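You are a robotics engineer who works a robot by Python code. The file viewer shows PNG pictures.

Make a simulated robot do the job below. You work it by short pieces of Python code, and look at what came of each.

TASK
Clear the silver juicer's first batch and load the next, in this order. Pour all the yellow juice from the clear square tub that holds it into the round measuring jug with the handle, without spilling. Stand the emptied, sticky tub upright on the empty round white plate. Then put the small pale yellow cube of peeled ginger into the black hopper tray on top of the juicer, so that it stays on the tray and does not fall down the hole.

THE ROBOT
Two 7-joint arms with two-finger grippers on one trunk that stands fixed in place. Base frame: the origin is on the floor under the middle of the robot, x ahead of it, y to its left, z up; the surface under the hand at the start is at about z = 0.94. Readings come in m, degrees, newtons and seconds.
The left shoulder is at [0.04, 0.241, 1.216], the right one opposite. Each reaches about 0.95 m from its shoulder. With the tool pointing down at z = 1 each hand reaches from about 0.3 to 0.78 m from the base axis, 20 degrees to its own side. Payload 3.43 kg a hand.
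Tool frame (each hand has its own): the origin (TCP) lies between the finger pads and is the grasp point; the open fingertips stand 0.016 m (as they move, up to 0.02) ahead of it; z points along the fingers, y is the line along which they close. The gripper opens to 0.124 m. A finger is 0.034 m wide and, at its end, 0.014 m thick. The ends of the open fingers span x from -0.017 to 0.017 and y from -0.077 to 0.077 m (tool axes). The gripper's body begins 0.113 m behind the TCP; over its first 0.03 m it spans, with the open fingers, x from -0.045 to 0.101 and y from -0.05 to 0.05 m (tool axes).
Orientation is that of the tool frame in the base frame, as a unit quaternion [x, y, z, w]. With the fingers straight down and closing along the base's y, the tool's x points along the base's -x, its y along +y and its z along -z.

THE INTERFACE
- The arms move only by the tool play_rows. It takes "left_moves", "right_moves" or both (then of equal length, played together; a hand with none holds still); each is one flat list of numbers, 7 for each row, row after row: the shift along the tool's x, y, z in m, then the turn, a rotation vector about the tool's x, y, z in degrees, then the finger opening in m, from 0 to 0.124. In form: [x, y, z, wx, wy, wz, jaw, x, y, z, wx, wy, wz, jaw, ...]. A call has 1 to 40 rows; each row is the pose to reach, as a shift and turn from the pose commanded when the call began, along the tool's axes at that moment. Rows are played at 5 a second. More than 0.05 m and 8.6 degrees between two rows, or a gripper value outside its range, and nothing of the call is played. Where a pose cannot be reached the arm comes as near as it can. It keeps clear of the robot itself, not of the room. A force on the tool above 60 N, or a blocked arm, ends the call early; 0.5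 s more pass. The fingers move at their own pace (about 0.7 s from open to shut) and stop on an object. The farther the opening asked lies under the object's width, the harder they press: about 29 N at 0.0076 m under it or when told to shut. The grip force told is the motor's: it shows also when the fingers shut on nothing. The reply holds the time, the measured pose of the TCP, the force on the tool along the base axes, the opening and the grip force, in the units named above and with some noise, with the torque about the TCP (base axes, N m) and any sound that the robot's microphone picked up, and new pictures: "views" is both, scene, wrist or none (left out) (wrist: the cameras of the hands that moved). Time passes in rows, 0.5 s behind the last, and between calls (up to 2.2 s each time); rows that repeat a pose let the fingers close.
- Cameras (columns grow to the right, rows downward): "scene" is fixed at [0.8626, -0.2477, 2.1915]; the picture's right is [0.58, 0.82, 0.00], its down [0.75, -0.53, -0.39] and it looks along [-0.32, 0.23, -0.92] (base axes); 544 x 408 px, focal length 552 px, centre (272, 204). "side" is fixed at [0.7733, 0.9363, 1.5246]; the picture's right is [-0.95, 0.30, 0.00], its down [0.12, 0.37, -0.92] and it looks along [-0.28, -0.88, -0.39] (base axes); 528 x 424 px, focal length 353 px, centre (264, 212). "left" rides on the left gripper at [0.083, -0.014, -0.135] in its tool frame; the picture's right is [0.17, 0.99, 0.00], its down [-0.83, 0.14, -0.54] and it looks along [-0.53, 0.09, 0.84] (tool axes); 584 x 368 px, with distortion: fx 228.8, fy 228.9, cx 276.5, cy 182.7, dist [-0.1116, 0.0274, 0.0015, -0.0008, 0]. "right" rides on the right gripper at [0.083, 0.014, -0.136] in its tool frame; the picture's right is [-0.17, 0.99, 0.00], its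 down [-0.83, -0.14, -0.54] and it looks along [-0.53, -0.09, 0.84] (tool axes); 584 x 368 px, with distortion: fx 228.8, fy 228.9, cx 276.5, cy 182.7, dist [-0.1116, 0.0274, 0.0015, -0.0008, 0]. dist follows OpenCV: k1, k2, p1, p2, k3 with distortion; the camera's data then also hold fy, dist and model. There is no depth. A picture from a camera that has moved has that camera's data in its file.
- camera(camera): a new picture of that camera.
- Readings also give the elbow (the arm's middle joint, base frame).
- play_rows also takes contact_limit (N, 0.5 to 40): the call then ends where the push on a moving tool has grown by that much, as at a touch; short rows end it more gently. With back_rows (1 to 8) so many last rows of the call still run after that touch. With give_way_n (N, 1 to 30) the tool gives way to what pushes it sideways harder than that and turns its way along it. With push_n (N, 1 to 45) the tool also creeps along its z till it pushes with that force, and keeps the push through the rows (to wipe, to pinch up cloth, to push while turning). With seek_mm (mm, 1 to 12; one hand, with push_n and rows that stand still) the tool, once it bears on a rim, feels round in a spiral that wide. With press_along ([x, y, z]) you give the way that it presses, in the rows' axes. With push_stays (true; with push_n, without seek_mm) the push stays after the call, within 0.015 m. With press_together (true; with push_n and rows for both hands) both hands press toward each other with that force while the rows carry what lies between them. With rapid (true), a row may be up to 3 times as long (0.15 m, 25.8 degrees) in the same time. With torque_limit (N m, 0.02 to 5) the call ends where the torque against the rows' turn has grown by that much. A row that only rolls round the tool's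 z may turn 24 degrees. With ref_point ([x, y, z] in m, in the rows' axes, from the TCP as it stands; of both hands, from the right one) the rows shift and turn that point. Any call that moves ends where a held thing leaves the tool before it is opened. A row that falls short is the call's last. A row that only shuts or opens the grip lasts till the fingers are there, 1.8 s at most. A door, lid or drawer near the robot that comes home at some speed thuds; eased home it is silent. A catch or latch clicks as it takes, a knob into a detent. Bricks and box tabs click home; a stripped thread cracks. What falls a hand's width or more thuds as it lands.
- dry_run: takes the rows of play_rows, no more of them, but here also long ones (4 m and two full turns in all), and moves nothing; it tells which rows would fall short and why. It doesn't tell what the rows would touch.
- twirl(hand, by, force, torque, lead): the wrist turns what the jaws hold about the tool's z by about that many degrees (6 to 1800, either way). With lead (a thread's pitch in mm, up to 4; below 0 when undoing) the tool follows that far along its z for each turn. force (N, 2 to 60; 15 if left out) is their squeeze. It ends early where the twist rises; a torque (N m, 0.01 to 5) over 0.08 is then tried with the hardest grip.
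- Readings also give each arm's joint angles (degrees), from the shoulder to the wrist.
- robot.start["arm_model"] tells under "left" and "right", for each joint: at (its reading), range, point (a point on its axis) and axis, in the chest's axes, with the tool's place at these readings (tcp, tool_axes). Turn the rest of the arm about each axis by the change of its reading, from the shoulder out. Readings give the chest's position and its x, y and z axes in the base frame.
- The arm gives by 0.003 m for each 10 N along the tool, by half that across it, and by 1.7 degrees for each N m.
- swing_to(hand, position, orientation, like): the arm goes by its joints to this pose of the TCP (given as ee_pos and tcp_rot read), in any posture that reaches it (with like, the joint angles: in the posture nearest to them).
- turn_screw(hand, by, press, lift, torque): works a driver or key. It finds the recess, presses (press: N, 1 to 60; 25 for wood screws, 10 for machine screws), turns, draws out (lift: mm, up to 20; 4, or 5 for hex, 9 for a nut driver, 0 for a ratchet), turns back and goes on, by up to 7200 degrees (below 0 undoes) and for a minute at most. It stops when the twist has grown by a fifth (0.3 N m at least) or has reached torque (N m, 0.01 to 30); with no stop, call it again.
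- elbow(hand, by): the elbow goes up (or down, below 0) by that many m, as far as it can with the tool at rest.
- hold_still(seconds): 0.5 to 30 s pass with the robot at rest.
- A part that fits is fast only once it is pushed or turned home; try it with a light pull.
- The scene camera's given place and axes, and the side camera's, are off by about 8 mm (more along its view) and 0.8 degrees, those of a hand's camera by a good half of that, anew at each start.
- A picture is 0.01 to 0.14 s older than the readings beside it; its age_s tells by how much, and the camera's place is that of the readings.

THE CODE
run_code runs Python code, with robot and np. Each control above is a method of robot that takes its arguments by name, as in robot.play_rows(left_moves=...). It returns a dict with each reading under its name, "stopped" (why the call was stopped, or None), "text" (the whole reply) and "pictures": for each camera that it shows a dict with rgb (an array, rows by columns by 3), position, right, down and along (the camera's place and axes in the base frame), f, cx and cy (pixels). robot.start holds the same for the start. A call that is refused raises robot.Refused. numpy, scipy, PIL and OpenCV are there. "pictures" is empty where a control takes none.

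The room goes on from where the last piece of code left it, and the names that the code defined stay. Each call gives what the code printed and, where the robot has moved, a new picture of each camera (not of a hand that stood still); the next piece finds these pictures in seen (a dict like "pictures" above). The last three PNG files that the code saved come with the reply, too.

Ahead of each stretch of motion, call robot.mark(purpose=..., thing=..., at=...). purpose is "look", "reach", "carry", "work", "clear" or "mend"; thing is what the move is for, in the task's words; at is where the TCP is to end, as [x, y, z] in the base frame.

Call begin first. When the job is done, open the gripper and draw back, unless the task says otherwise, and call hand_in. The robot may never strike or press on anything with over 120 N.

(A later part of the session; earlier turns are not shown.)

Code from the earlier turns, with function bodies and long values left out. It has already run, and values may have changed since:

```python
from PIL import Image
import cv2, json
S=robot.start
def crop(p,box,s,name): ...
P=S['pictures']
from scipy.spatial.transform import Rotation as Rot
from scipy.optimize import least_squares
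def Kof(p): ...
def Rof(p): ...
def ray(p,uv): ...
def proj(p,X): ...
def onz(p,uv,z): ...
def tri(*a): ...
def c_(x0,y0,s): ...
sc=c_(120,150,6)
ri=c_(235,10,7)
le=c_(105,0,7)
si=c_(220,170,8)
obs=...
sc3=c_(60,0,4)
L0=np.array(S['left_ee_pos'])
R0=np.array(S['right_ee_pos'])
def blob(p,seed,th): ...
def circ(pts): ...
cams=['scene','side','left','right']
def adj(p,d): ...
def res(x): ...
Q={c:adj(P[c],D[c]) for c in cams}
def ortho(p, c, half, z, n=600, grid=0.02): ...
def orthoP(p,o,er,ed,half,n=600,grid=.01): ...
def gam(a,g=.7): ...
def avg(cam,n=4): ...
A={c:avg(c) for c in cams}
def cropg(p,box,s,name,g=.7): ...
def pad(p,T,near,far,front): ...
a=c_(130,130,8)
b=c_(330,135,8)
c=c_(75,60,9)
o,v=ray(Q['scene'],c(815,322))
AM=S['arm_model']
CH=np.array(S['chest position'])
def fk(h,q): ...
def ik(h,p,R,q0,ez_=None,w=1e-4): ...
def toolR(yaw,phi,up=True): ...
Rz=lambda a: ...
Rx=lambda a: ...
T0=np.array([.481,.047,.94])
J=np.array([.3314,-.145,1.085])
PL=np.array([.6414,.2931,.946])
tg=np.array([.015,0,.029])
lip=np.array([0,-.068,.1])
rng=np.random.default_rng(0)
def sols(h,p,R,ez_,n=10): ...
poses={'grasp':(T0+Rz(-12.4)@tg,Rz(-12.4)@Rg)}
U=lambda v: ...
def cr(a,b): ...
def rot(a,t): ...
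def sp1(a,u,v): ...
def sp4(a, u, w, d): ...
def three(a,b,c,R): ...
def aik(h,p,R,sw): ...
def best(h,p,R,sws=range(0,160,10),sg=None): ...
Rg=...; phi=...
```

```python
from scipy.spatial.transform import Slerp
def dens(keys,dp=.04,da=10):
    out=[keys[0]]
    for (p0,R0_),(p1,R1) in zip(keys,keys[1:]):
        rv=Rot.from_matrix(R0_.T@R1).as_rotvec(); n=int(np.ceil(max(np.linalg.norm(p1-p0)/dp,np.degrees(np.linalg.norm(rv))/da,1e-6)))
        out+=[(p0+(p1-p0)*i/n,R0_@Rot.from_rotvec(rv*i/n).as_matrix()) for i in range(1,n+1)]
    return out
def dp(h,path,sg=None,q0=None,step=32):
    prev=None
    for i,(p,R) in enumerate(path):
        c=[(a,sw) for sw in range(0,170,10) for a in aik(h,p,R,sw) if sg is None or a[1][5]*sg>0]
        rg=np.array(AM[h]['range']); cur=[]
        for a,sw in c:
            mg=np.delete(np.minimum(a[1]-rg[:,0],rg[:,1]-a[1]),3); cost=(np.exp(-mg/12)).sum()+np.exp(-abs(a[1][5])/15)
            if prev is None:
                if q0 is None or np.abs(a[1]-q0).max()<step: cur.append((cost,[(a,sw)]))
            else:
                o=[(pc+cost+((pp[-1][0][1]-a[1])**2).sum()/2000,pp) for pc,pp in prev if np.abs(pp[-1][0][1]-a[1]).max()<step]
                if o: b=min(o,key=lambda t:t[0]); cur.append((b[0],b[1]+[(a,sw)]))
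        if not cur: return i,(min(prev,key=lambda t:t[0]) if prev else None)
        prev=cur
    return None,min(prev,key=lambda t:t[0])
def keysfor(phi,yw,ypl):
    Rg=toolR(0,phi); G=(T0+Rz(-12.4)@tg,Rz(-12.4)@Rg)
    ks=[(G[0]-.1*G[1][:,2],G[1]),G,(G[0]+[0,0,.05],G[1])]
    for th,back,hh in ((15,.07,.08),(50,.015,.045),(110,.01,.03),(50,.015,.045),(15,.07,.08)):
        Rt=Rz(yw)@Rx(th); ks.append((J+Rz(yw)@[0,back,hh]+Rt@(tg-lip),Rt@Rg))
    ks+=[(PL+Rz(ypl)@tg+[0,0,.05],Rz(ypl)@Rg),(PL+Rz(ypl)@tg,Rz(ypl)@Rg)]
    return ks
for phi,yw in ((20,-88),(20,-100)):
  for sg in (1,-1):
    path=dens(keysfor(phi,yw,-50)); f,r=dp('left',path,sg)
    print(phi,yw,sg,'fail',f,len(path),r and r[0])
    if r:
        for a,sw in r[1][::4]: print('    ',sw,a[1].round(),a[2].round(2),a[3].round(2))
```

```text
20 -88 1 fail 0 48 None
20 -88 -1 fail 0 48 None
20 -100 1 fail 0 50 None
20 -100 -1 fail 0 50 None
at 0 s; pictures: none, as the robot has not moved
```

```python
tg=np.array([-.002,0,.029])
def keysB(phi,yw,ypl,up=True):
    Rg=toolR(0,phi,up); Z=Rz(-12.4); G=(T0+Z@tg,Z@Rg)
    ks=[(T0+Z@[-.07,0,.14],toolR(-12.4,68,up)),(T0+Z@[-.06,0,.05],toolR(-12.4,63,up)),(T0+Z@[-.025,0,.03],toolR(-12.4,50,up)),G,(G[0]+[.03,-.01,.06],G[1])]
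    for th,back,hh in ((15,.07,.08),(50,.015,.045),(110,.01,.03),(50,.015,.045),(15,.07,.08)):
        Rt=Rz(yw)@Rx(th); ks.append((J+Rz(yw)@[0,back,hh]+Rt@(tg-lip),Rt@Rg))
    ks+=[(PL+Rz(ypl)@tg+[0,0,.05],Rz(ypl)@Rg),(PL+Rz(ypl)@tg,Rz(ypl)@Rg)]
    return ks
def keysA(phi,yw,ypl,up=True):
    Rg=toolR(-90,phi,up); Z=Rz(-12.4); t=np.array([0,.02,.028]); G=(T0+Z@t,Z@Rg)
    ks=[(G[0]-.08*G[1][:,2],G[1]),G,(G[0]+[0,0,.06],G[1])]
    for th,back,hh in ((15,.07,.08),(50,.015,.045),(110,.01,.03),(50,.015,.045),(15,.07,.08)):
        Rt=Rz(yw)@Rx(th); ks.append((J+Rz(yw)@[0,back,hh]+Rt@(t-lip),Rt@Rg))
    ks+=[(PL+Rz(ypl)@t+[0,0,.05],Rz(ypl)@Rg),(PL+Rz(ypl)@t,Rz(ypl)@Rg)]
    return ks
def show(name,ks,every=5):
  for sg in (1,-1):
    path=dens(ks); f,r=dp('left',path,sg)
    print(name,sg,'fail',f,len(path),r and round(r[0],1))
    if r and f is None:
        for a,sw in r[1][::every]: print('    ',sw,a[1].round(),a[2].round(2),a[3].round(2))
show('B up 30 -100',keysB(30,-100,-50))
show('B dn 45 -100',keysB(45,-110,-50,False))
show('A 20 -30',keysA(20,-30,20))
show('A 20 0',keysA(20,0,20))
```

```text
B up 30 -100 1 fail 6 55 2.3
B up 30 -100 -1 fail 46 55 32.7
B dn 45 -100 1 fail 6 55 2.3
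B dn 45 -100 -1 fail None 55 6.7
     90 [  99.   32.  -81.  133.  122. -116.  126.] [0.36 0.41 1.27] [0.32 0.08 1.31]
     90 [  84.   33.  -97.  138.   75. -110.  130.] [0.36 0.41 1.18] [0.3  0.09 1.16]
     70 [  70.   30.  -70.  132.   73. -106.   92.] [0.36 0.4  1.11] [0.35 0.08 1.21]
     60 [ 68.  20. -59. 115.  91. -84.  24.] [0.37 0.34 1.1 ] [0.43 0.05 1.25]
     60 [ 71.  13. -60. 109.  96. -78. -14.] [0.39 0.3  1.11] [0.43 0.01 1.27]
     60 [ 60.  21. -66. 134.  40. -60. -21.] [0.35 0.35 1.05] [0.31 0.05 1.2 ]
     60 [ 58.  22. -68. 136.  27. -54. -24.] [0.34 0.35 1.04] [0.3  0.05 1.18]
     60 [ 69.  15. -61. 116.  86. -75. -14.] [0.38 0.31 1.1 ] [0.4  0.02 1.26]
     60 [ 72.  19. -58. 101. 112. -85.  -7.] [0.38 0.33 1.12] [0.5  0.05 1.27]
     60 [ 62.  40. -49. 107. 111. -83.  -2.] [0.31 0.46 1.1 ] [0.51 0.22 1.24]
     60 [ 52.  52. -38. 100. 112. -83.  -1.] [0.24 0.52 1.09] [0.52 0.37 1.21]
A 20 -30 1 fail None 42 6.3
     70 [  50.   50.  -53.   89.  -73.   89. -106.] [0.25 0.51 1.07] [0.55 0.36 1.08]
     70 [ 55.  47. -58.  98. -70.  77. -93.] [0.27 0.49 1.08] [0.53 0.29 1.11]
     70 [ 80.  34. -64. 105. -88.  97. -77.] [0.36 0.42 1.17] [0.5  0.15 1.3 ]
     110 [121.  10. -90. 100. -94. 109. -65.] [0.35 0.27 1.4 ] [ 0.38 -0.06  1.42]
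     140 [ 140.  -13. -101.   87.  -98.  126.  -76.] [0.27 0.13 1.48] [ 0.3  -0.2   1.42]
     90 [104.  23. -80. 105. -93. 102. -66.] [0.38 0.36 1.31] [0.44 0.04 1.38]
     70 [ 73.  42. -62. 103. -79.  91. -84.] [0.32 0.47 1.14] [0.52 0.22 1.24]
     70 [ 58.  56. -51.  91. -74.  84. -92.] [0.24 0.53 1.11] [0.54 0.41 1.17]
     70 [  48.   56.  -44.   71.  -68.   79. -101.] [0.22 0.53 1.09] [0.56 0.53 1.08]
A 20 -30 -1 fail 16 42 11.4
A 20 0 1 fail 20 44 4.0
A 20 0 -1 fail 15 44 12.8
at 0 s; pictures: none, as the robot has not moved
```

```python
for yw in (-40,-50): show('A 20 %d'%yw,keysA(20,yw,20),6)
Z=Rz(-12.4); RG=toolR(-102.4,20); pG=T0+Z@[0,.025,.027]; pre=pG-.11*RG[:,2]+[0,0,.005]
qs=[a for a in aik('left',pre,RG,70) if a[1][5]>0]; qpre=qs[0][1]; print(pre,qpre)
q0=np.array(S['left_joint angles'])
for s in np.linspace(0,1,11):
    p,R,pts=fk('left',q0+(qpre-q0)*s); print(round(s,1),p.round(3),R[:,2].round(2),pts[3].round(2),pts[5].round(2))
cmd={'left':(L0.copy(),Rot.from_quat(S['left_tcp_rot']).as_matrix()),'right':(R0.copy(),Rot.from_quat(S['right_tcp_rot']).as_matrix())}
def rows(h,path,jaw):
    p0,Rc=cmd[h]; out=[]; jaw=np.broadcast_to(jaw,len(path))
    for (p,R),j in zip(path,jaw): out+=list(Rc.T@(p-p0))+list(Rot.from_matrix(Rc.T@R).as_rotvec(degrees=True))+[j]
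    return [float(v) for v in out]
GI=np.array([.7607,.0488,.9494])
kr=[cmd['right'],(np.array([.55,-.36,1.45]),toolR(5,75,False)),(np.array([.58,-.08,1.25]),toolR(8,62,False)),(GI+[-.04,0,.1],toolR(8,62,False)),(GI+[0,0,.008],toolR(8,62,False)),(np.array([.68,0,1.25]),toolR(8,62,False)),(np.array([.69,-.24,1.31]),toolR(8,62,False)),(np.array([.69,-.24,1.24]),toolR(8,62,False))]
f,r=dp('right',dens(kr),1,np.array(S['right_joint angles'])); print(f)
for a,sw in r[1][::3]: print('    ',sw,a[1].round(),a[2].round(2),a[3].round(2))
print(robot.dry_run(right_moves=rows('right',kr[1:],.124))['text'])
```

```text
A 20 -40 1 fail None 42 5.9
     80 [  60.   54.  -68.   89.  -62.   83. -109.] [0.26 0.52 1.1 ] [0.55 0.36 1.08]
     80 [ 72.  47. -75.  97. -62.  76. -97.] [0.3  0.49 1.14] [0.55 0.26 1.15]
     80 [ 95.  22. -73.  96. -96. 109. -85.] [0.39 0.35 1.25] [0.5  0.05 1.36]
     140 [ 141.  -12. -100.   89.  -99.  121.  -81.] [0.27 0.14 1.48] [ 0.29 -0.19  1.42]
     100 [113.  14. -86.  97. -94. 108. -79.] [0.37 0.3  1.36] [ 0.43 -0.03  1.4 ]
     80 [  84.   37.  -77.   91.  -70.   95. -101.] [0.35 0.43 1.19] [0.57 0.19 1.24]
     80 [  68.   58.  -68.   83.  -62.   80. -101.] [0.25 0.54 1.15] [0.57 0.44 1.15]
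A 20 -40 -1 fail 18 42 15.9
A 20 -50 1 fail None 45 6.9
     80 [  60.   54.  -68.   89.  -62.   83. -109.] [0.26 0.52 1.1 ] [0.55 0.36 1.08]
     80 [ 72.  46. -75.  94. -61.  78. -99.] [0.31 0.48 1.13] [0.56 0.26 1.14]
     80 [  93.   18.  -76.   83.  -91.  114. -106.] [0.4  0.33 1.24] [0.56 0.05 1.33]
     120 [ 128.   -1.  -93.   93. -102.  117.  -87.] [0.33 0.2  1.44] [ 0.35 -0.13  1.43]
     120 [ 128.   -1.  -93.   93. -102.  117.  -87.] [0.33 0.2  1.44] [ 0.35 -0.13  1.43]
     80 [  93.   18.  -76.   83.  -91.  114. -106.] [0.4  0.33 1.24] [0.56 0.05 1.33]
     80 [  80.   44.  -76.   81.  -68.   95. -109.] [0.32 0.47 1.17] [0.61 0.3  1.2 ]
     80 [  60.   61.  -61.   73.  -56.   74. -102.] [0.22 0.55 1.13] [0.56 0.53 1.11]
A 20 -50 -1 fail 15 45 14.1
[0.5086 0.1724 1.0096] [  51.4913   51.8581  -51.1858   86.1924  -73.1722   95.1601 -109.6243]
0.0 [0.398 0.124 1.474] [ 0. -0. -1.] [0.2  0.32 1.54] [0.4  0.12 1.72]
0.1 [0.434 0.124 1.421] [-0.11 -0.06 -0.99] [0.25 0.34 1.5 ] [0.46 0.14 1.66]
0.2 [0.462 0.123 1.366] [-0.2  -0.15 -0.97] [0.29 0.36 1.46] [0.51 0.16 1.6 ]
0.3 [0.482 0.121 1.312] [-0.29 -0.24 -0.93] [0.32 0.38 1.41] [0.55 0.18 1.54]
0.4 [0.497 0.119 1.259] [-0.36 -0.35 -0.87] [0.34 0.4  1.35] [0.58 0.21 1.47]
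0.5 [0.506 0.119 1.21 ] [-0.4  -0.47 -0.79] [0.35 0.42 1.3 ] [0.6  0.23 1.4 ]
0.6 [0.511 0.121 1.164] [-0.42 -0.58 -0.69] [0.35 0.44 1.24] [0.61 0.26 1.33]
0.7 [0.513 0.127 1.122] [-0.41 -0.69 -0.59] [0.33 0.46 1.19] [0.61 0.3  1.27]
0.8 [0.514 0.137 1.082] [-0.37 -0.79 -0.49] [0.31 0.48 1.14] [0.6  0.33 1.2 ]
0.9 [0.512 0.152 1.045] [-0.3  -0.86 -0.41] [0.28 0.5  1.11] [0.59 0.36 1.14]
1.0 [0.509 0.172 1.01 ] [-0.2  -0.92 -0.34] [0.25 0.51 1.08] [0.56 0.4  1.09]
14
     130 [ 162.   21. -121.   69.  -97.  157.  157.] [ 0.17 -0.35  1.54] [ 0.38 -0.16  1.72]
     120 [ 159.   27. -125.   65. -101.  148.  149.] [ 0.18 -0.38  1.52] [ 0.43 -0.25  1.7 ]
     110 [ 152.   31. -124.   55. -107.  141.  139.] [ 0.21 -0.41  1.5 ] [ 0.47 -0.34  1.69]
     90 [ 138.   38.  -97.   68. -123.  139.  154.] [ 0.25 -0.44  1.44] [ 0.48 -0.31  1.64]
     70 [ 112.   34.  -63.   85. -156.  153.  160.] [ 0.33 -0.42  1.35] [ 0.47 -0.22  1.57]
right hand would fall short: row 2, 3, 4, 5 (row 2: joint 5, 7 at its end (1 is at the shoulder); short by 0.039 m and 2.0 degrees; another posture of the arm reaches the last pose)
at 0 s; pictures: scene, side
```

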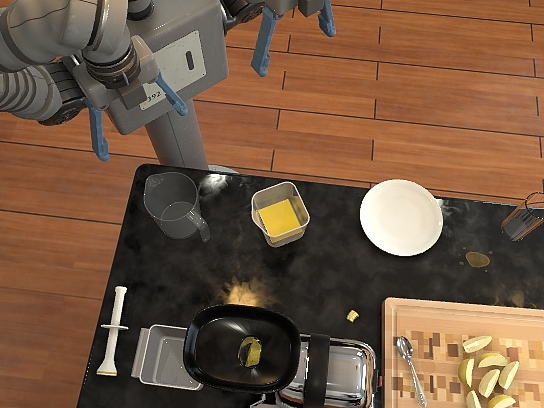

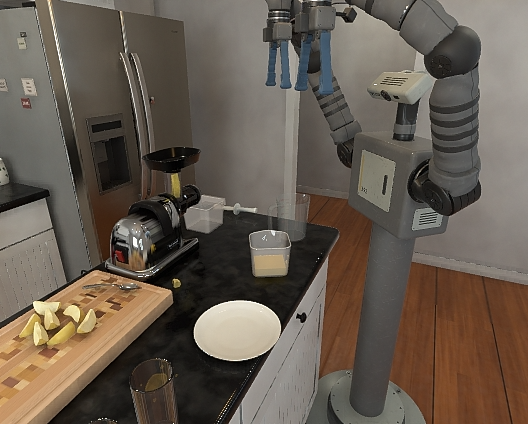

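```python
for up in (True,False):
  for yw,ph in ((8,62),):
    Rr=toolR(yw,ph,up)
    kr=[(np.array([.55,-.40,1.40]),Rr),(np.array([.58,-.08,1.27]),Rr),(GI+[-.04,0,.1],Rr),(GI+[0,0,.008],Rr),(np.array([.68,0,1.25]),Rr),(np.array([.69,-.24,1.31]),Rr),(np.array([.69,-.24,1.24]),Rr)]
    for sg in (1,-1):
        f,r=dp('right',dens(kr),sg); print(up,yw,ph,sg,f,r and r[0])
        if f is None:
            for a,sw in r[1][::4]: print('    ',sw,a[1].round(),a[2].round(2),a[3].round(2))
ims=[ortho(A[k],GI[:2],.04,.958,grid=.01) for k in cams]
Image.fromarray(np.vstack([np.hstack(ims[:2]),np.hstack(ims[2:])])).save('a.png')
```

```text
True 8 62 1 None 5.80517385542948
     80 [ 142.   53. -101.   76. -118.  125.  -27.] [ 0.2  -0.52  1.41] [ 0.44 -0.42  1.62]
     90 [ 133.   46.  -94.   91. -115.  115.   -0.] [ 0.24 -0.49  1.4 ] [ 0.45 -0.27  1.56]
     100 [ 126.   32.  -92.   94. -116.  107.   21.] [ 0.31 -0.41  1.4 ] [ 0.46 -0.13  1.5 ]
     100 [ 113.   21.  -92.   87. -123.   99.   29.] [ 0.37 -0.34  1.35] [ 0.52 -0.05  1.4 ]
     100 [ 102.    8.  -96.   69. -126.   88.   31.] [ 0.4  -0.26  1.29] [0.59 0.02 1.29]
     100 [  90.   -2. -101.   47. -123.   73.   27.] [ 0.41 -0.2   1.21] [0.65 0.03 1.17]
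     100 [ 103.    7.  -95.   64. -124.   89.   25.] [ 0.4  -0.25  1.3 ] [0.61 0.01 1.32]
     100 [ 116.   10.  -90.   65. -122.  103.   16.] [ 0.37 -0.27  1.37] [ 0.57 -0.02  1.47]
     100 [ 122.   25.  -96.   70. -114.  102.    6.] [ 0.34 -0.37  1.39] [ 0.57 -0.15  1.5 ]
     100 [ 125.   35. -103.   72. -108.   97.   -1.] [ 0.31 -0.43  1.39] [ 0.58 -0.26  1.49]
True 8 62 -1 None 6.573500628159681
     80 [ 142.   53. -101.   76.  149. -125. -119.] [ 0.2  -0.52  1.41] [ 0.44 -0.42  1.62]
     80 [ 123.   46.  -80.   91.  141. -126.  -96.] [ 0.27 -0.48  1.37] [ 0.45 -0.27  1.56]
     90 [ 117.   32.  -81.   94.  132. -118.  -84.] [ 0.33 -0.41  1.37] [ 0.46 -0.13  1.5 ]
     90 [ 106.   20.  -82.   87.  115. -109.  -86.] [ 0.38 -0.34  1.32] [ 0.52 -0.05  1.4 ]
     90 [ 96.   8. -87.  69. 100. -95. -97.] [ 0.41 -0.26  1.26] [0.59 0.02 1.29]
     90 [  87.   -2.  -91.   47.   91.  -78. -112.] [ 0.41 -0.2   1.19] [0.65 0.03 1.17]
     90 [  98.    7.  -86.   64.  103.  -96. -101.] [ 0.4  -0.25  1.27] [0.61 0.01 1.32]
     90 [ 110.    9.  -81.   65.  118. -111.  -96.] [ 0.38 -0.27  1.35] [ 0.57 -0.02  1.47]
     80 [ 110.   24.  -74.   70.  122. -119. -102.] [ 0.37 -0.36  1.34] [ 0.57 -0.15  1.5 ]
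     80 [ 111.   35.  -79.   72.  123. -114. -113.] [ 0.34 -0.43  1.33] [ 0.58 -0.26  1.49]
False 8 62 1 6 4.439151615853013
False 8 62 -1 None 6.470120115273535
     80 [ 142.   53. -101.   76.  149. -125.   61.] [ 0.2  -0.52  1.41] [ 0.44 -0.42  1.62]
     80 [ 123.   46.  -80.   91.  141. -126.   84.] [ 0.27 -0.48  1.37] [ 0.45 -0.27  1.56]
     90 [ 117.   32.  -81.   95.  132. -118.   96.] [ 0.33 -0.41  1.37] [ 0.46 -0.13  1.5 ]
     90 [ 106.   20.  -82.   87.  115. -109.   94.] [ 0.38 -0.34  1.32] [ 0.52 -0.05  1.4 ]
     90 [ 96.   8. -87.  69. 100. -95.  83.] [ 0.41 -0.26  1.26] [0.59 0.02 1.29]
     90 [ 87.  -2. -91.  47.  91. -78.  68.] [ 0.41 -0.2   1.19] [0.65 0.03 1.17]
     90 [ 98.   7. -86.  64. 103. -96.  79.] [ 0.4  -0.25  1.27] [0.61 0.01 1.32]
     90 [ 110.    9.  -81.   65.  118. -111.   84.] [ 0.38 -0.27  1.35] [ 0.57 -0.02  1.47]
     90 [ 116.   25.  -85.   70.  125. -110.   74.] [ 0.35 -0.37  1.37] [ 0.57 -0.15  1.5 ]
     90 [ 118.   36.  -91.   72.  126. -105.   63.] [ 0.32 -0.43  1.36] [ 0.58 -0.26  1.49]
at 0 s; pictures: a.png
```

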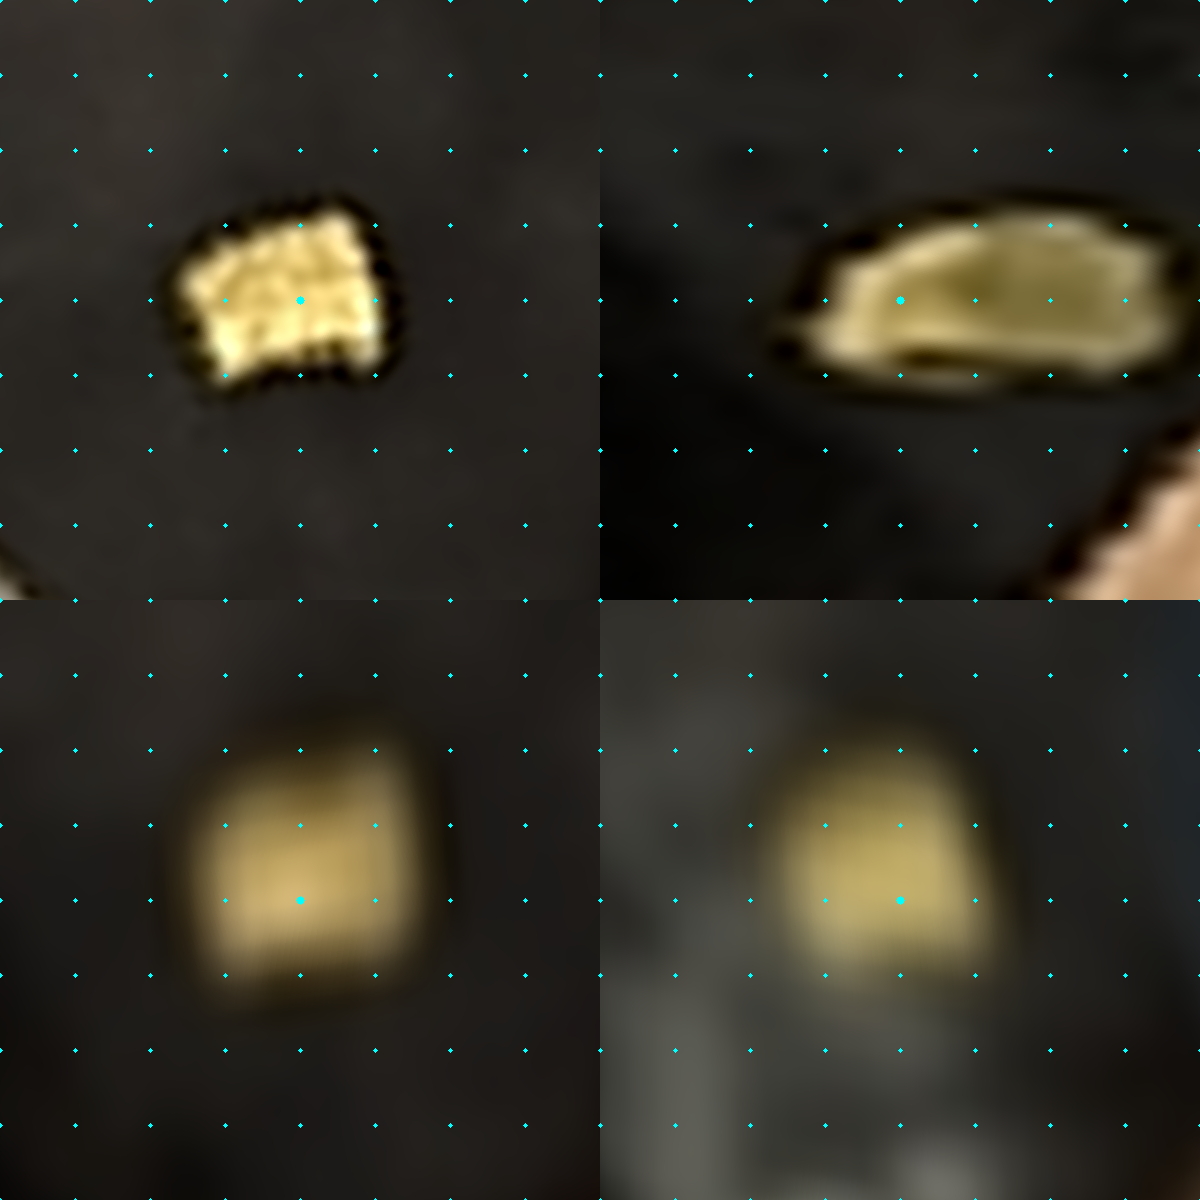

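```python
def swing(h,p,R,like):
    r=robot.swing_to(hand=h,position=[float(v) for v in p],orientation=[float(v) for v in Rot.from_matrix(R).as_quat()],like=[float(v) for v in like])
    cmd[h]=(np.array(p,float),R.copy()); return r
Rr=toolR(17,62); pw=np.array([.55,-.37,1.41])
qw=[a for a in aik('right',pw,Rr,100) if a[1][5]>0][0][1]; print(qw)
q0=np.array(S['right_joint angles'])
for s in np.linspace(0,1,6):
    p,R,pts=fk('right',q0+(qw-q0)*s); print(round(s,1),p.round(3),pts[3].round(2),pts[5].round(2))
robot.mark(purpose='clear',thing='room over the measuring jug for the pour',at=pw.tolist())
r=swing('right',pw,Rr,qw); print(r['text'])
qpre=[a for a in aik('left',pre,RG,80) if a[1][5]>0][0][1]
robot.mark(purpose='reach',thing='clear square tub of juice',at=pG.tolist())
r=swing('left',pre,RG,qpre); print(r['text'])
```

```text
[-22.99   133.7358  52.9216  74.2805 -90.3977 108.4548 -30.1888]
0.0 [ 0.385 -0.159  1.47 ] [ 0.18 -0.35  1.54] [ 0.39 -0.16  1.72]
0.2 [ 0.467 -0.238  1.373] [ 0.28 -0.48  1.37] [ 0.52 -0.37  1.58]
0.4 [ 0.485 -0.407  1.273] [ 0.21 -0.57  1.22] [ 0.48 -0.61  1.41]
0.6 [ 0.419 -0.572  1.257] [ 0.07 -0.61  1.23] [ 0.32 -0.74  1.41]
0.8 [ 0.415 -0.586  1.371] [ 0.04 -0.58  1.36] [ 0.29 -0.66  1.57]
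1.0 [ 0.55 -0.37  1.41] [ 0.16 -0.49  1.46] [ 0.44 -0.4   1.63]
Traceback (most recent call last):
  File "code16", line 11, in <module>
    r=swing('right',pw,Rr,qw); print(r['text'])
  File "code16", line 3, in swing
    r=robot.swing_to(hand=h,position=[float(v) for v in p],orientation=[float(v) for v in Rot.from_matrix(R).as_quat()],like=[float(v) for v in like])
Refused: it found no way there; nothing moved
at 0 s; pictures: scene, side
```

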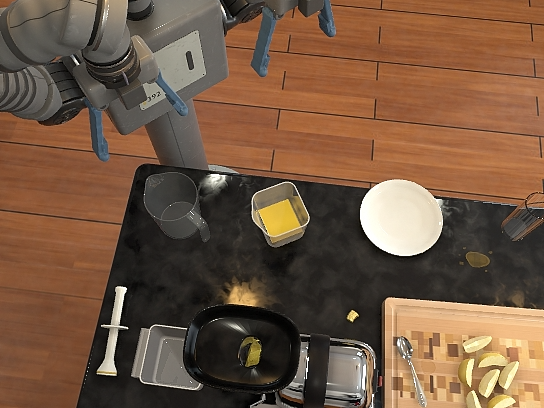

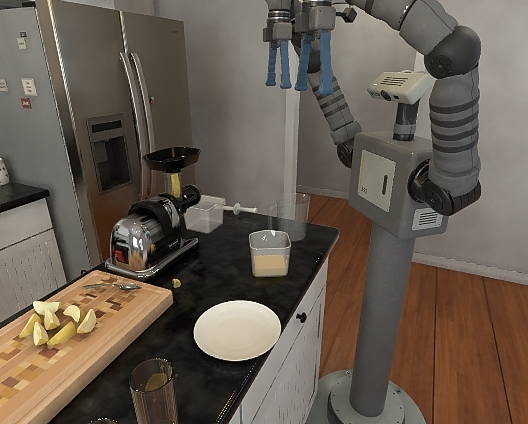

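```python
def near(h,p,R,sw,q0): return min([a[1] for a in aik(h,p,R,sw) if a[1][5]>0],key=lambda q:np.abs(q-q0)[:6].sum())
def trace(h,q0,q1,n=6):
    for s in np.linspace(0,1,n):
        p,R,pts=fk(h,q0+(q1-q0)*s); print(round(s,1),p.round(3),pts[3].round(2),pts[5].round(2))
q0=np.array(S['right_joint angles']); qw=near('right',pw,Rr,100,q0); print(qw); trace('right',q0,qw)
q0=np.array(S['left_joint angles']); qpre=near('left',pre,RG,80,q0); print(qpre); trace('left',q0,qpre)
```

```text
[ 157.0139   46.2611 -127.0812   74.2805  -90.3977  108.4548  -30.1888]
0.0 [ 0.385 -0.159  1.47 ] [ 0.18 -0.35  1.54] [ 0.39 -0.16  1.72]
0.2 [ 0.421 -0.207  1.462] [ 0.18 -0.38  1.52] [ 0.4  -0.21  1.71]
0.4 [ 0.456 -0.252  1.451] [ 0.18 -0.41  1.51] [ 0.41 -0.26  1.69]
0.6 [ 0.489 -0.294  1.439] [ 0.17 -0.44  1.5 ] [ 0.42 -0.31  1.67]
0.8 [ 0.521 -0.333  1.425] [ 0.17 -0.46  1.48] [ 0.43 -0.36  1.65]
1.0 [ 0.55 -0.37  1.41] [ 0.16 -0.49  1.46] [ 0.44 -0.4   1.63]
[  60.8782   55.2493  -66.3334   86.1924  -62.4519   89.1519 -112.7323]
0.0 [0.398 0.124 1.474] [0.2  0.32 1.54] [0.4  0.12 1.72]
0.2 [0.463 0.133 1.369] [0.28 0.37 1.46] [0.51 0.17 1.61]
0.4 [0.499 0.134 1.262] [0.33 0.41 1.37] [0.58 0.22 1.47]
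0.6 [0.513 0.135 1.165] [0.34 0.45 1.27] [0.61 0.28 1.34]
0.8 [0.514 0.146 1.082] [0.31 0.49 1.18] [0.6  0.34 1.21]
1.0 [0.509 0.172 1.01 ] [0.25 0.53 1.11] [0.56 0.4  1.09]
at 0 s; pictures: none, as the robot has not moved
```

```python
robot.mark(purpose='clear',thing='room over the measuring jug for the pour',at=pw.tolist())
r=swing('right',pw,Rr,qw); print(r['stopped'])
robot.mark(purpose='reach',thing='clear square tub of juice',at=pre.tolist())
r=swing('left',pre,RG,qpre); print(r['text'])
```

```text
None
t: 9.8
left_ee_pos: [0.5088, 0.1736, 1.0099]
left_tcp_rot: [-0.514, 0.638, -0.36, -0.446]
left_wrist_force: [0.3, -0.6, 0.0]
left_ft_torque: [0.04, -0.01, 0.0]
left_width: 0.124
left_grip_force: 0.0
left_joint angles: [59.5, 54.9, -64.2, 86.1, -63.8, 89.7, -112.2]
left_elbow: [0.2467, 0.5233, 1.1107]
right_ee_pos: [0.5507, -0.3706, 1.4098]
right_tcp_rot: [0.96, 0.142, 0.239, -0.036]
right_wrist_force: [-1.0, -0.8, 0.4]
right_ft_torque: [0.0, -0.01, -0.01]
right_width: 0.124
right_grip_force: 0.1
right_joint angles: [155.4, 47.0, -124.2, 74.2, -92.7, 109.9, -30.2]
right_elbow: [0.1707, -0.494, 1.452]
chest position: [0.0011, -0.0002, 1.2154]
chest axes: [[1.0, 0.0, 0.0], [0.0, 1.0, 0.0], [0.0, 0.0, 1.0]]
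at 10 s; pictures: scene, right, left, side
```

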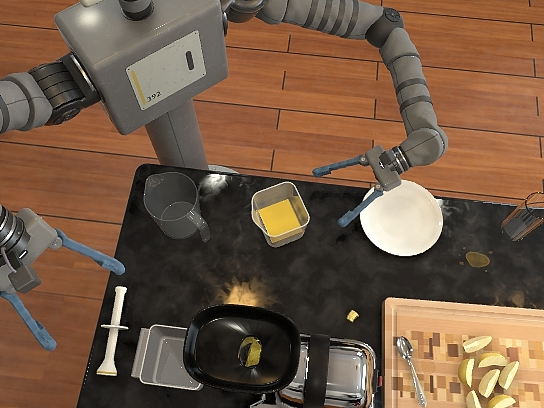

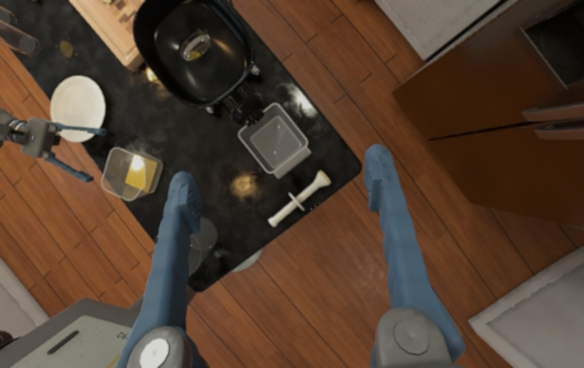

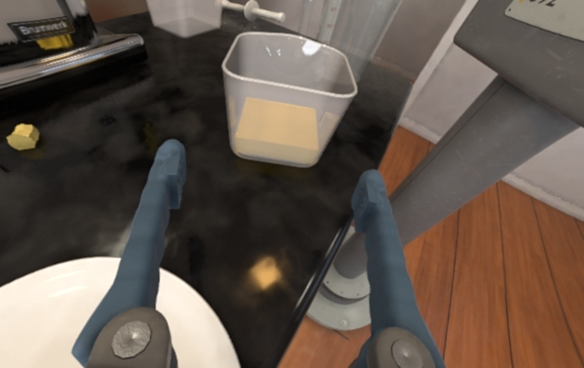

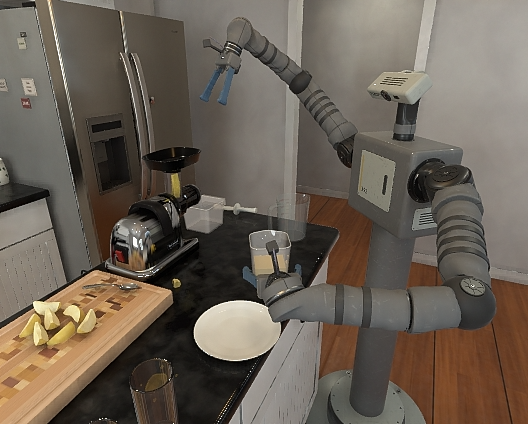

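```python
P2={c:dict(seen[c]) for c in cams}; r2=r
B={c:avg(c) for c in cams}
def rr(hx,hy,rad,z,n=6):
    pts=[]
    for k,(sx,sy) in enumerate([(1,1),(-1,1),(-1,-1),(1,-1)]):
        for a in np.linspace(k*90,k*90+90,n): pts.append([sx*(hx-rad)+rad*np.cos(np.radians(a)),sy*(hy-rad)+rad*np.sin(np.radians(a)),z])
    pts.append(pts[0]); return np.array(pts)
def overlay(p,lines,box,s,name,g=.7):
    im=np.array(Image.fromarray(gam(np.array(p['rgb']),g)).crop(box).resize(((box[2]-box[0])*s,(box[3]-box[1])*s),Image.BICUBIC))
    for l in lines:
        l=np.atleast_2d(l)
        if len(l)>1: l=np.concatenate([np.linspace(a,b,6) for a,b in zip(l,l[1:])])
        uv=((proj(p,l)-box[:2])*s).round().astype(np.int32)
        if len(uv)==1: cv2.circle(im,tuple(int(v) for v in uv[0]),3,(255,0,0),-1)
        else: cv2.polylines(im,[uv],False,(0,255,0),1)
    Image.fromarray(im).save(name)
def pose(r,h): return np.array(r[h+'_ee_pos']),Rot.from_quat(r[h+'_tcp_rot']).as_matrix()
p,R=pose(r2,'left')
tub=[rr(.06,.055,.022,.1),rr(.0535,.047,.018,.004),rr(.046,.0395,.0001,.0255),lip[None]]
lines=[T0+l@Z.T for l in tub]+[p+np.array([[-.017,s*.07,.009],[.017,s*.07,.009]])@R.T for s in (1,-1)]+[GI]
overlay(B['left'],lines,(140,10,400,220),5,'a.png')
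overlay(B['scene'],lines,(240,140,410,260),8,'b.png')
cropg(B['left'],(0,105,60,165),14,'c.png')
```

```text
at 10 s; pictures: a.png, b.png, c.png
```

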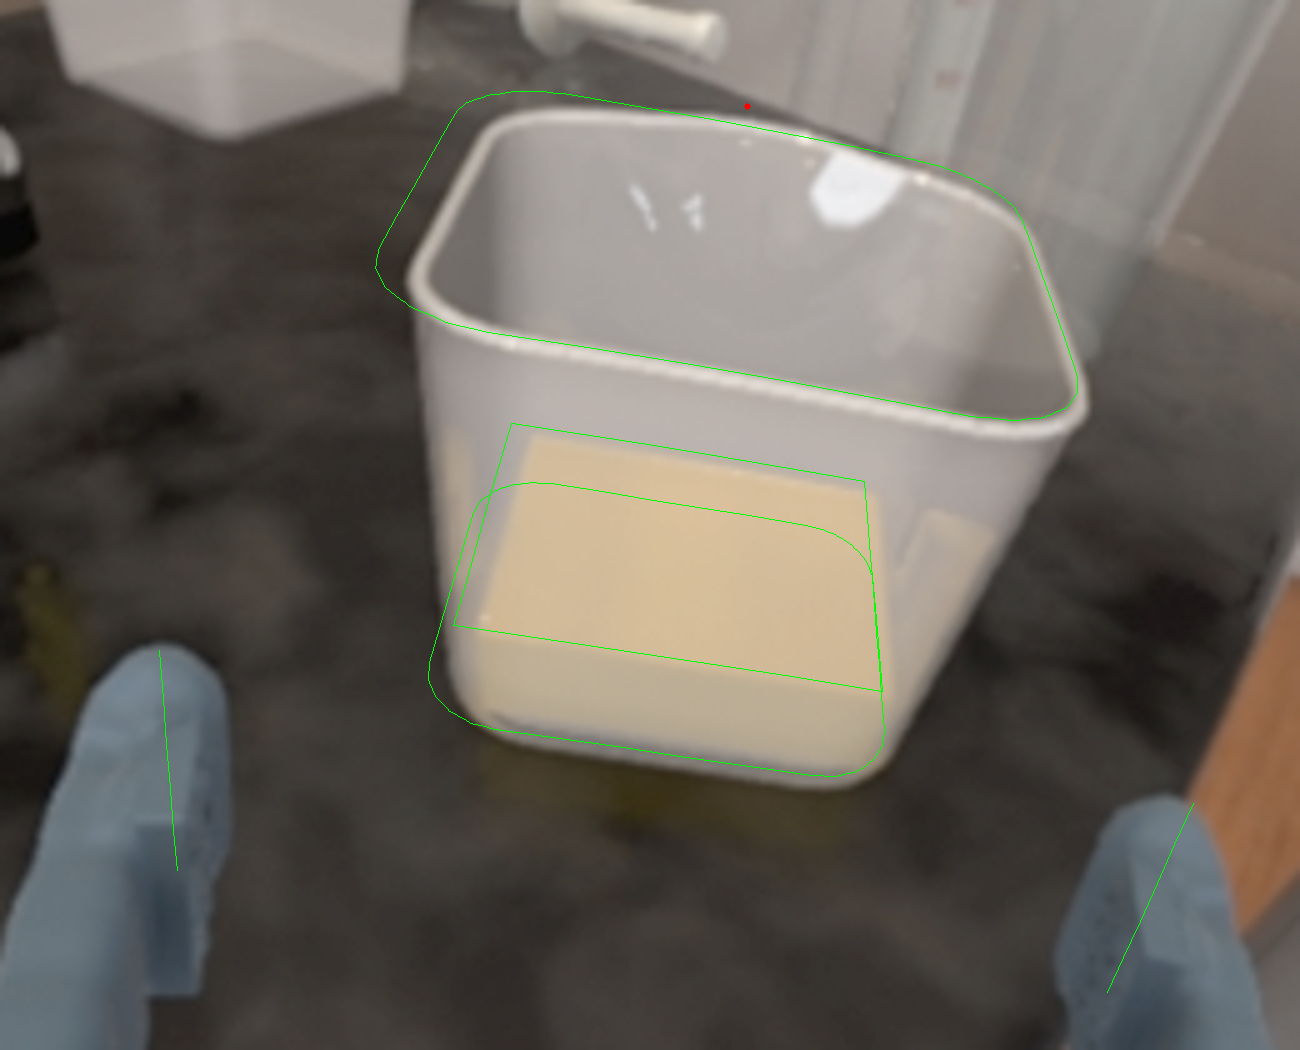

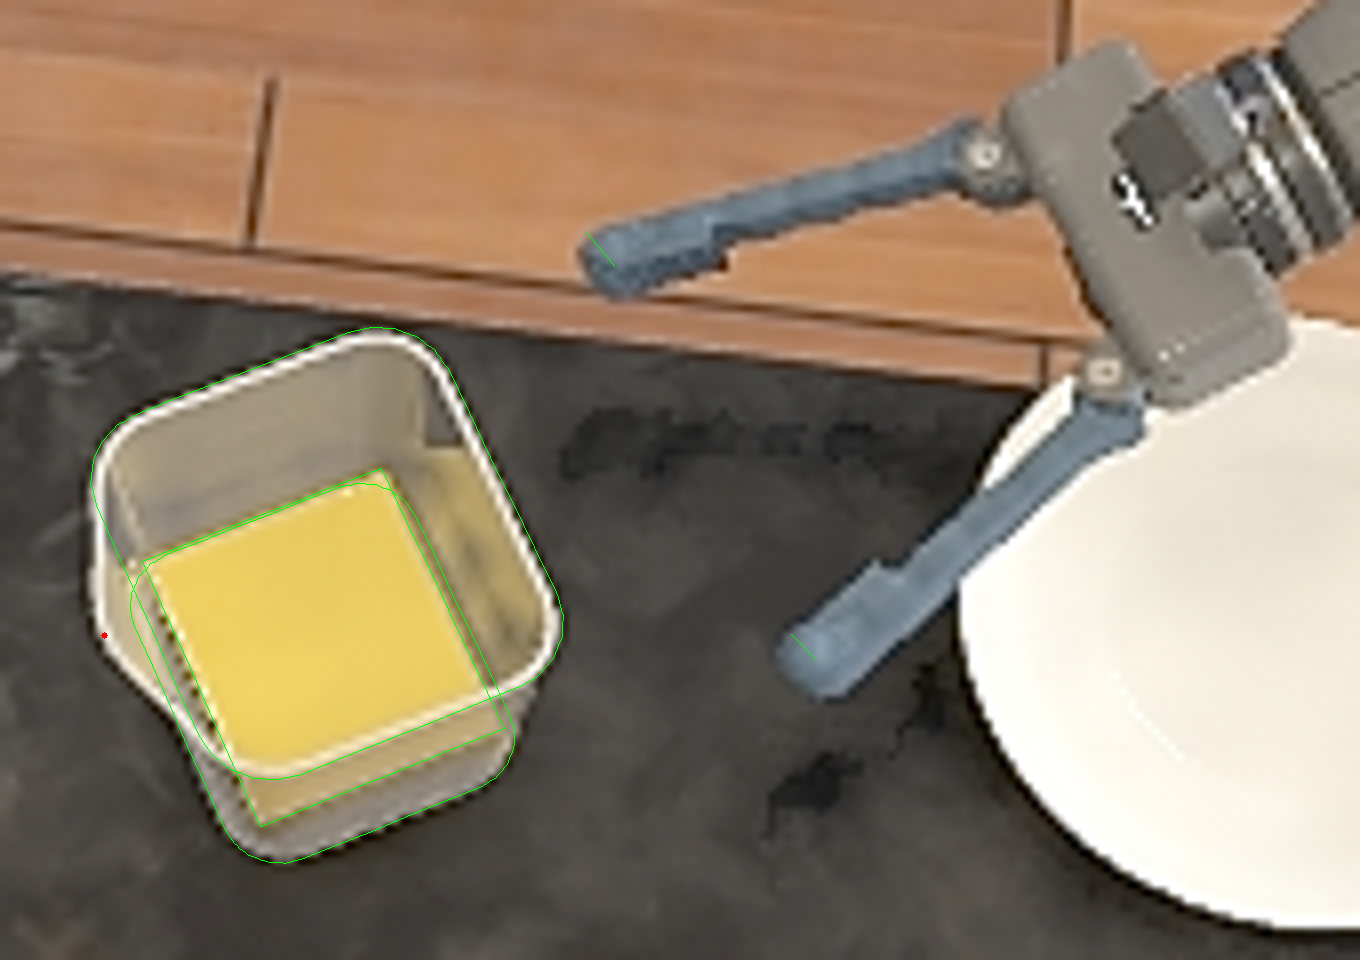

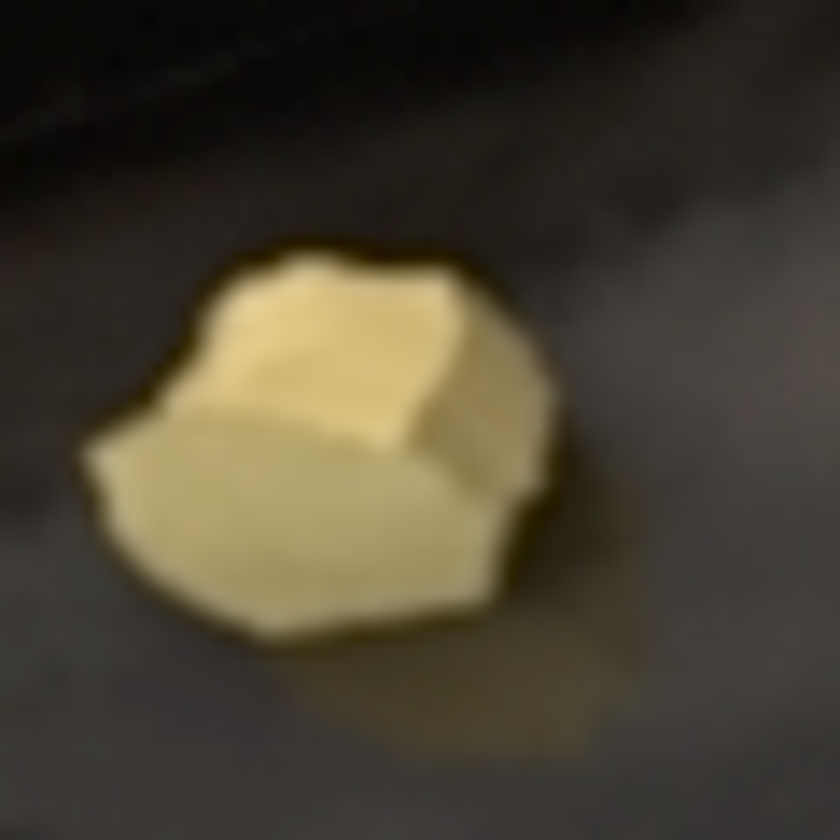

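```python
l3=c_(140,10,5); s3=c_(240,140,8)
V=dict(P); V['left2']=P2['left']; V['right2']=P2['right']
obs['j+-']['left2']=l3(535,435); obs['j--']['left2']=l3(872,492); obs['j++']['left2']=l3(478,635); obs['j-+']['left2']=l3(893,698)
obs['ginger']['left2']=(325/14,105+455/14); obs['pushtop']['left2']=l3(708,37)
cropg(B['right'],(40,0,340,240),4,'a.png')
cropg(B['right'],(125,0,265,120),9,'b.png',.5)
cropg(B['scene'],(0,200,140,360),7,'c.png',.8)
```

```text
at 10 s; pictures: a.png, b.png, c.png
```

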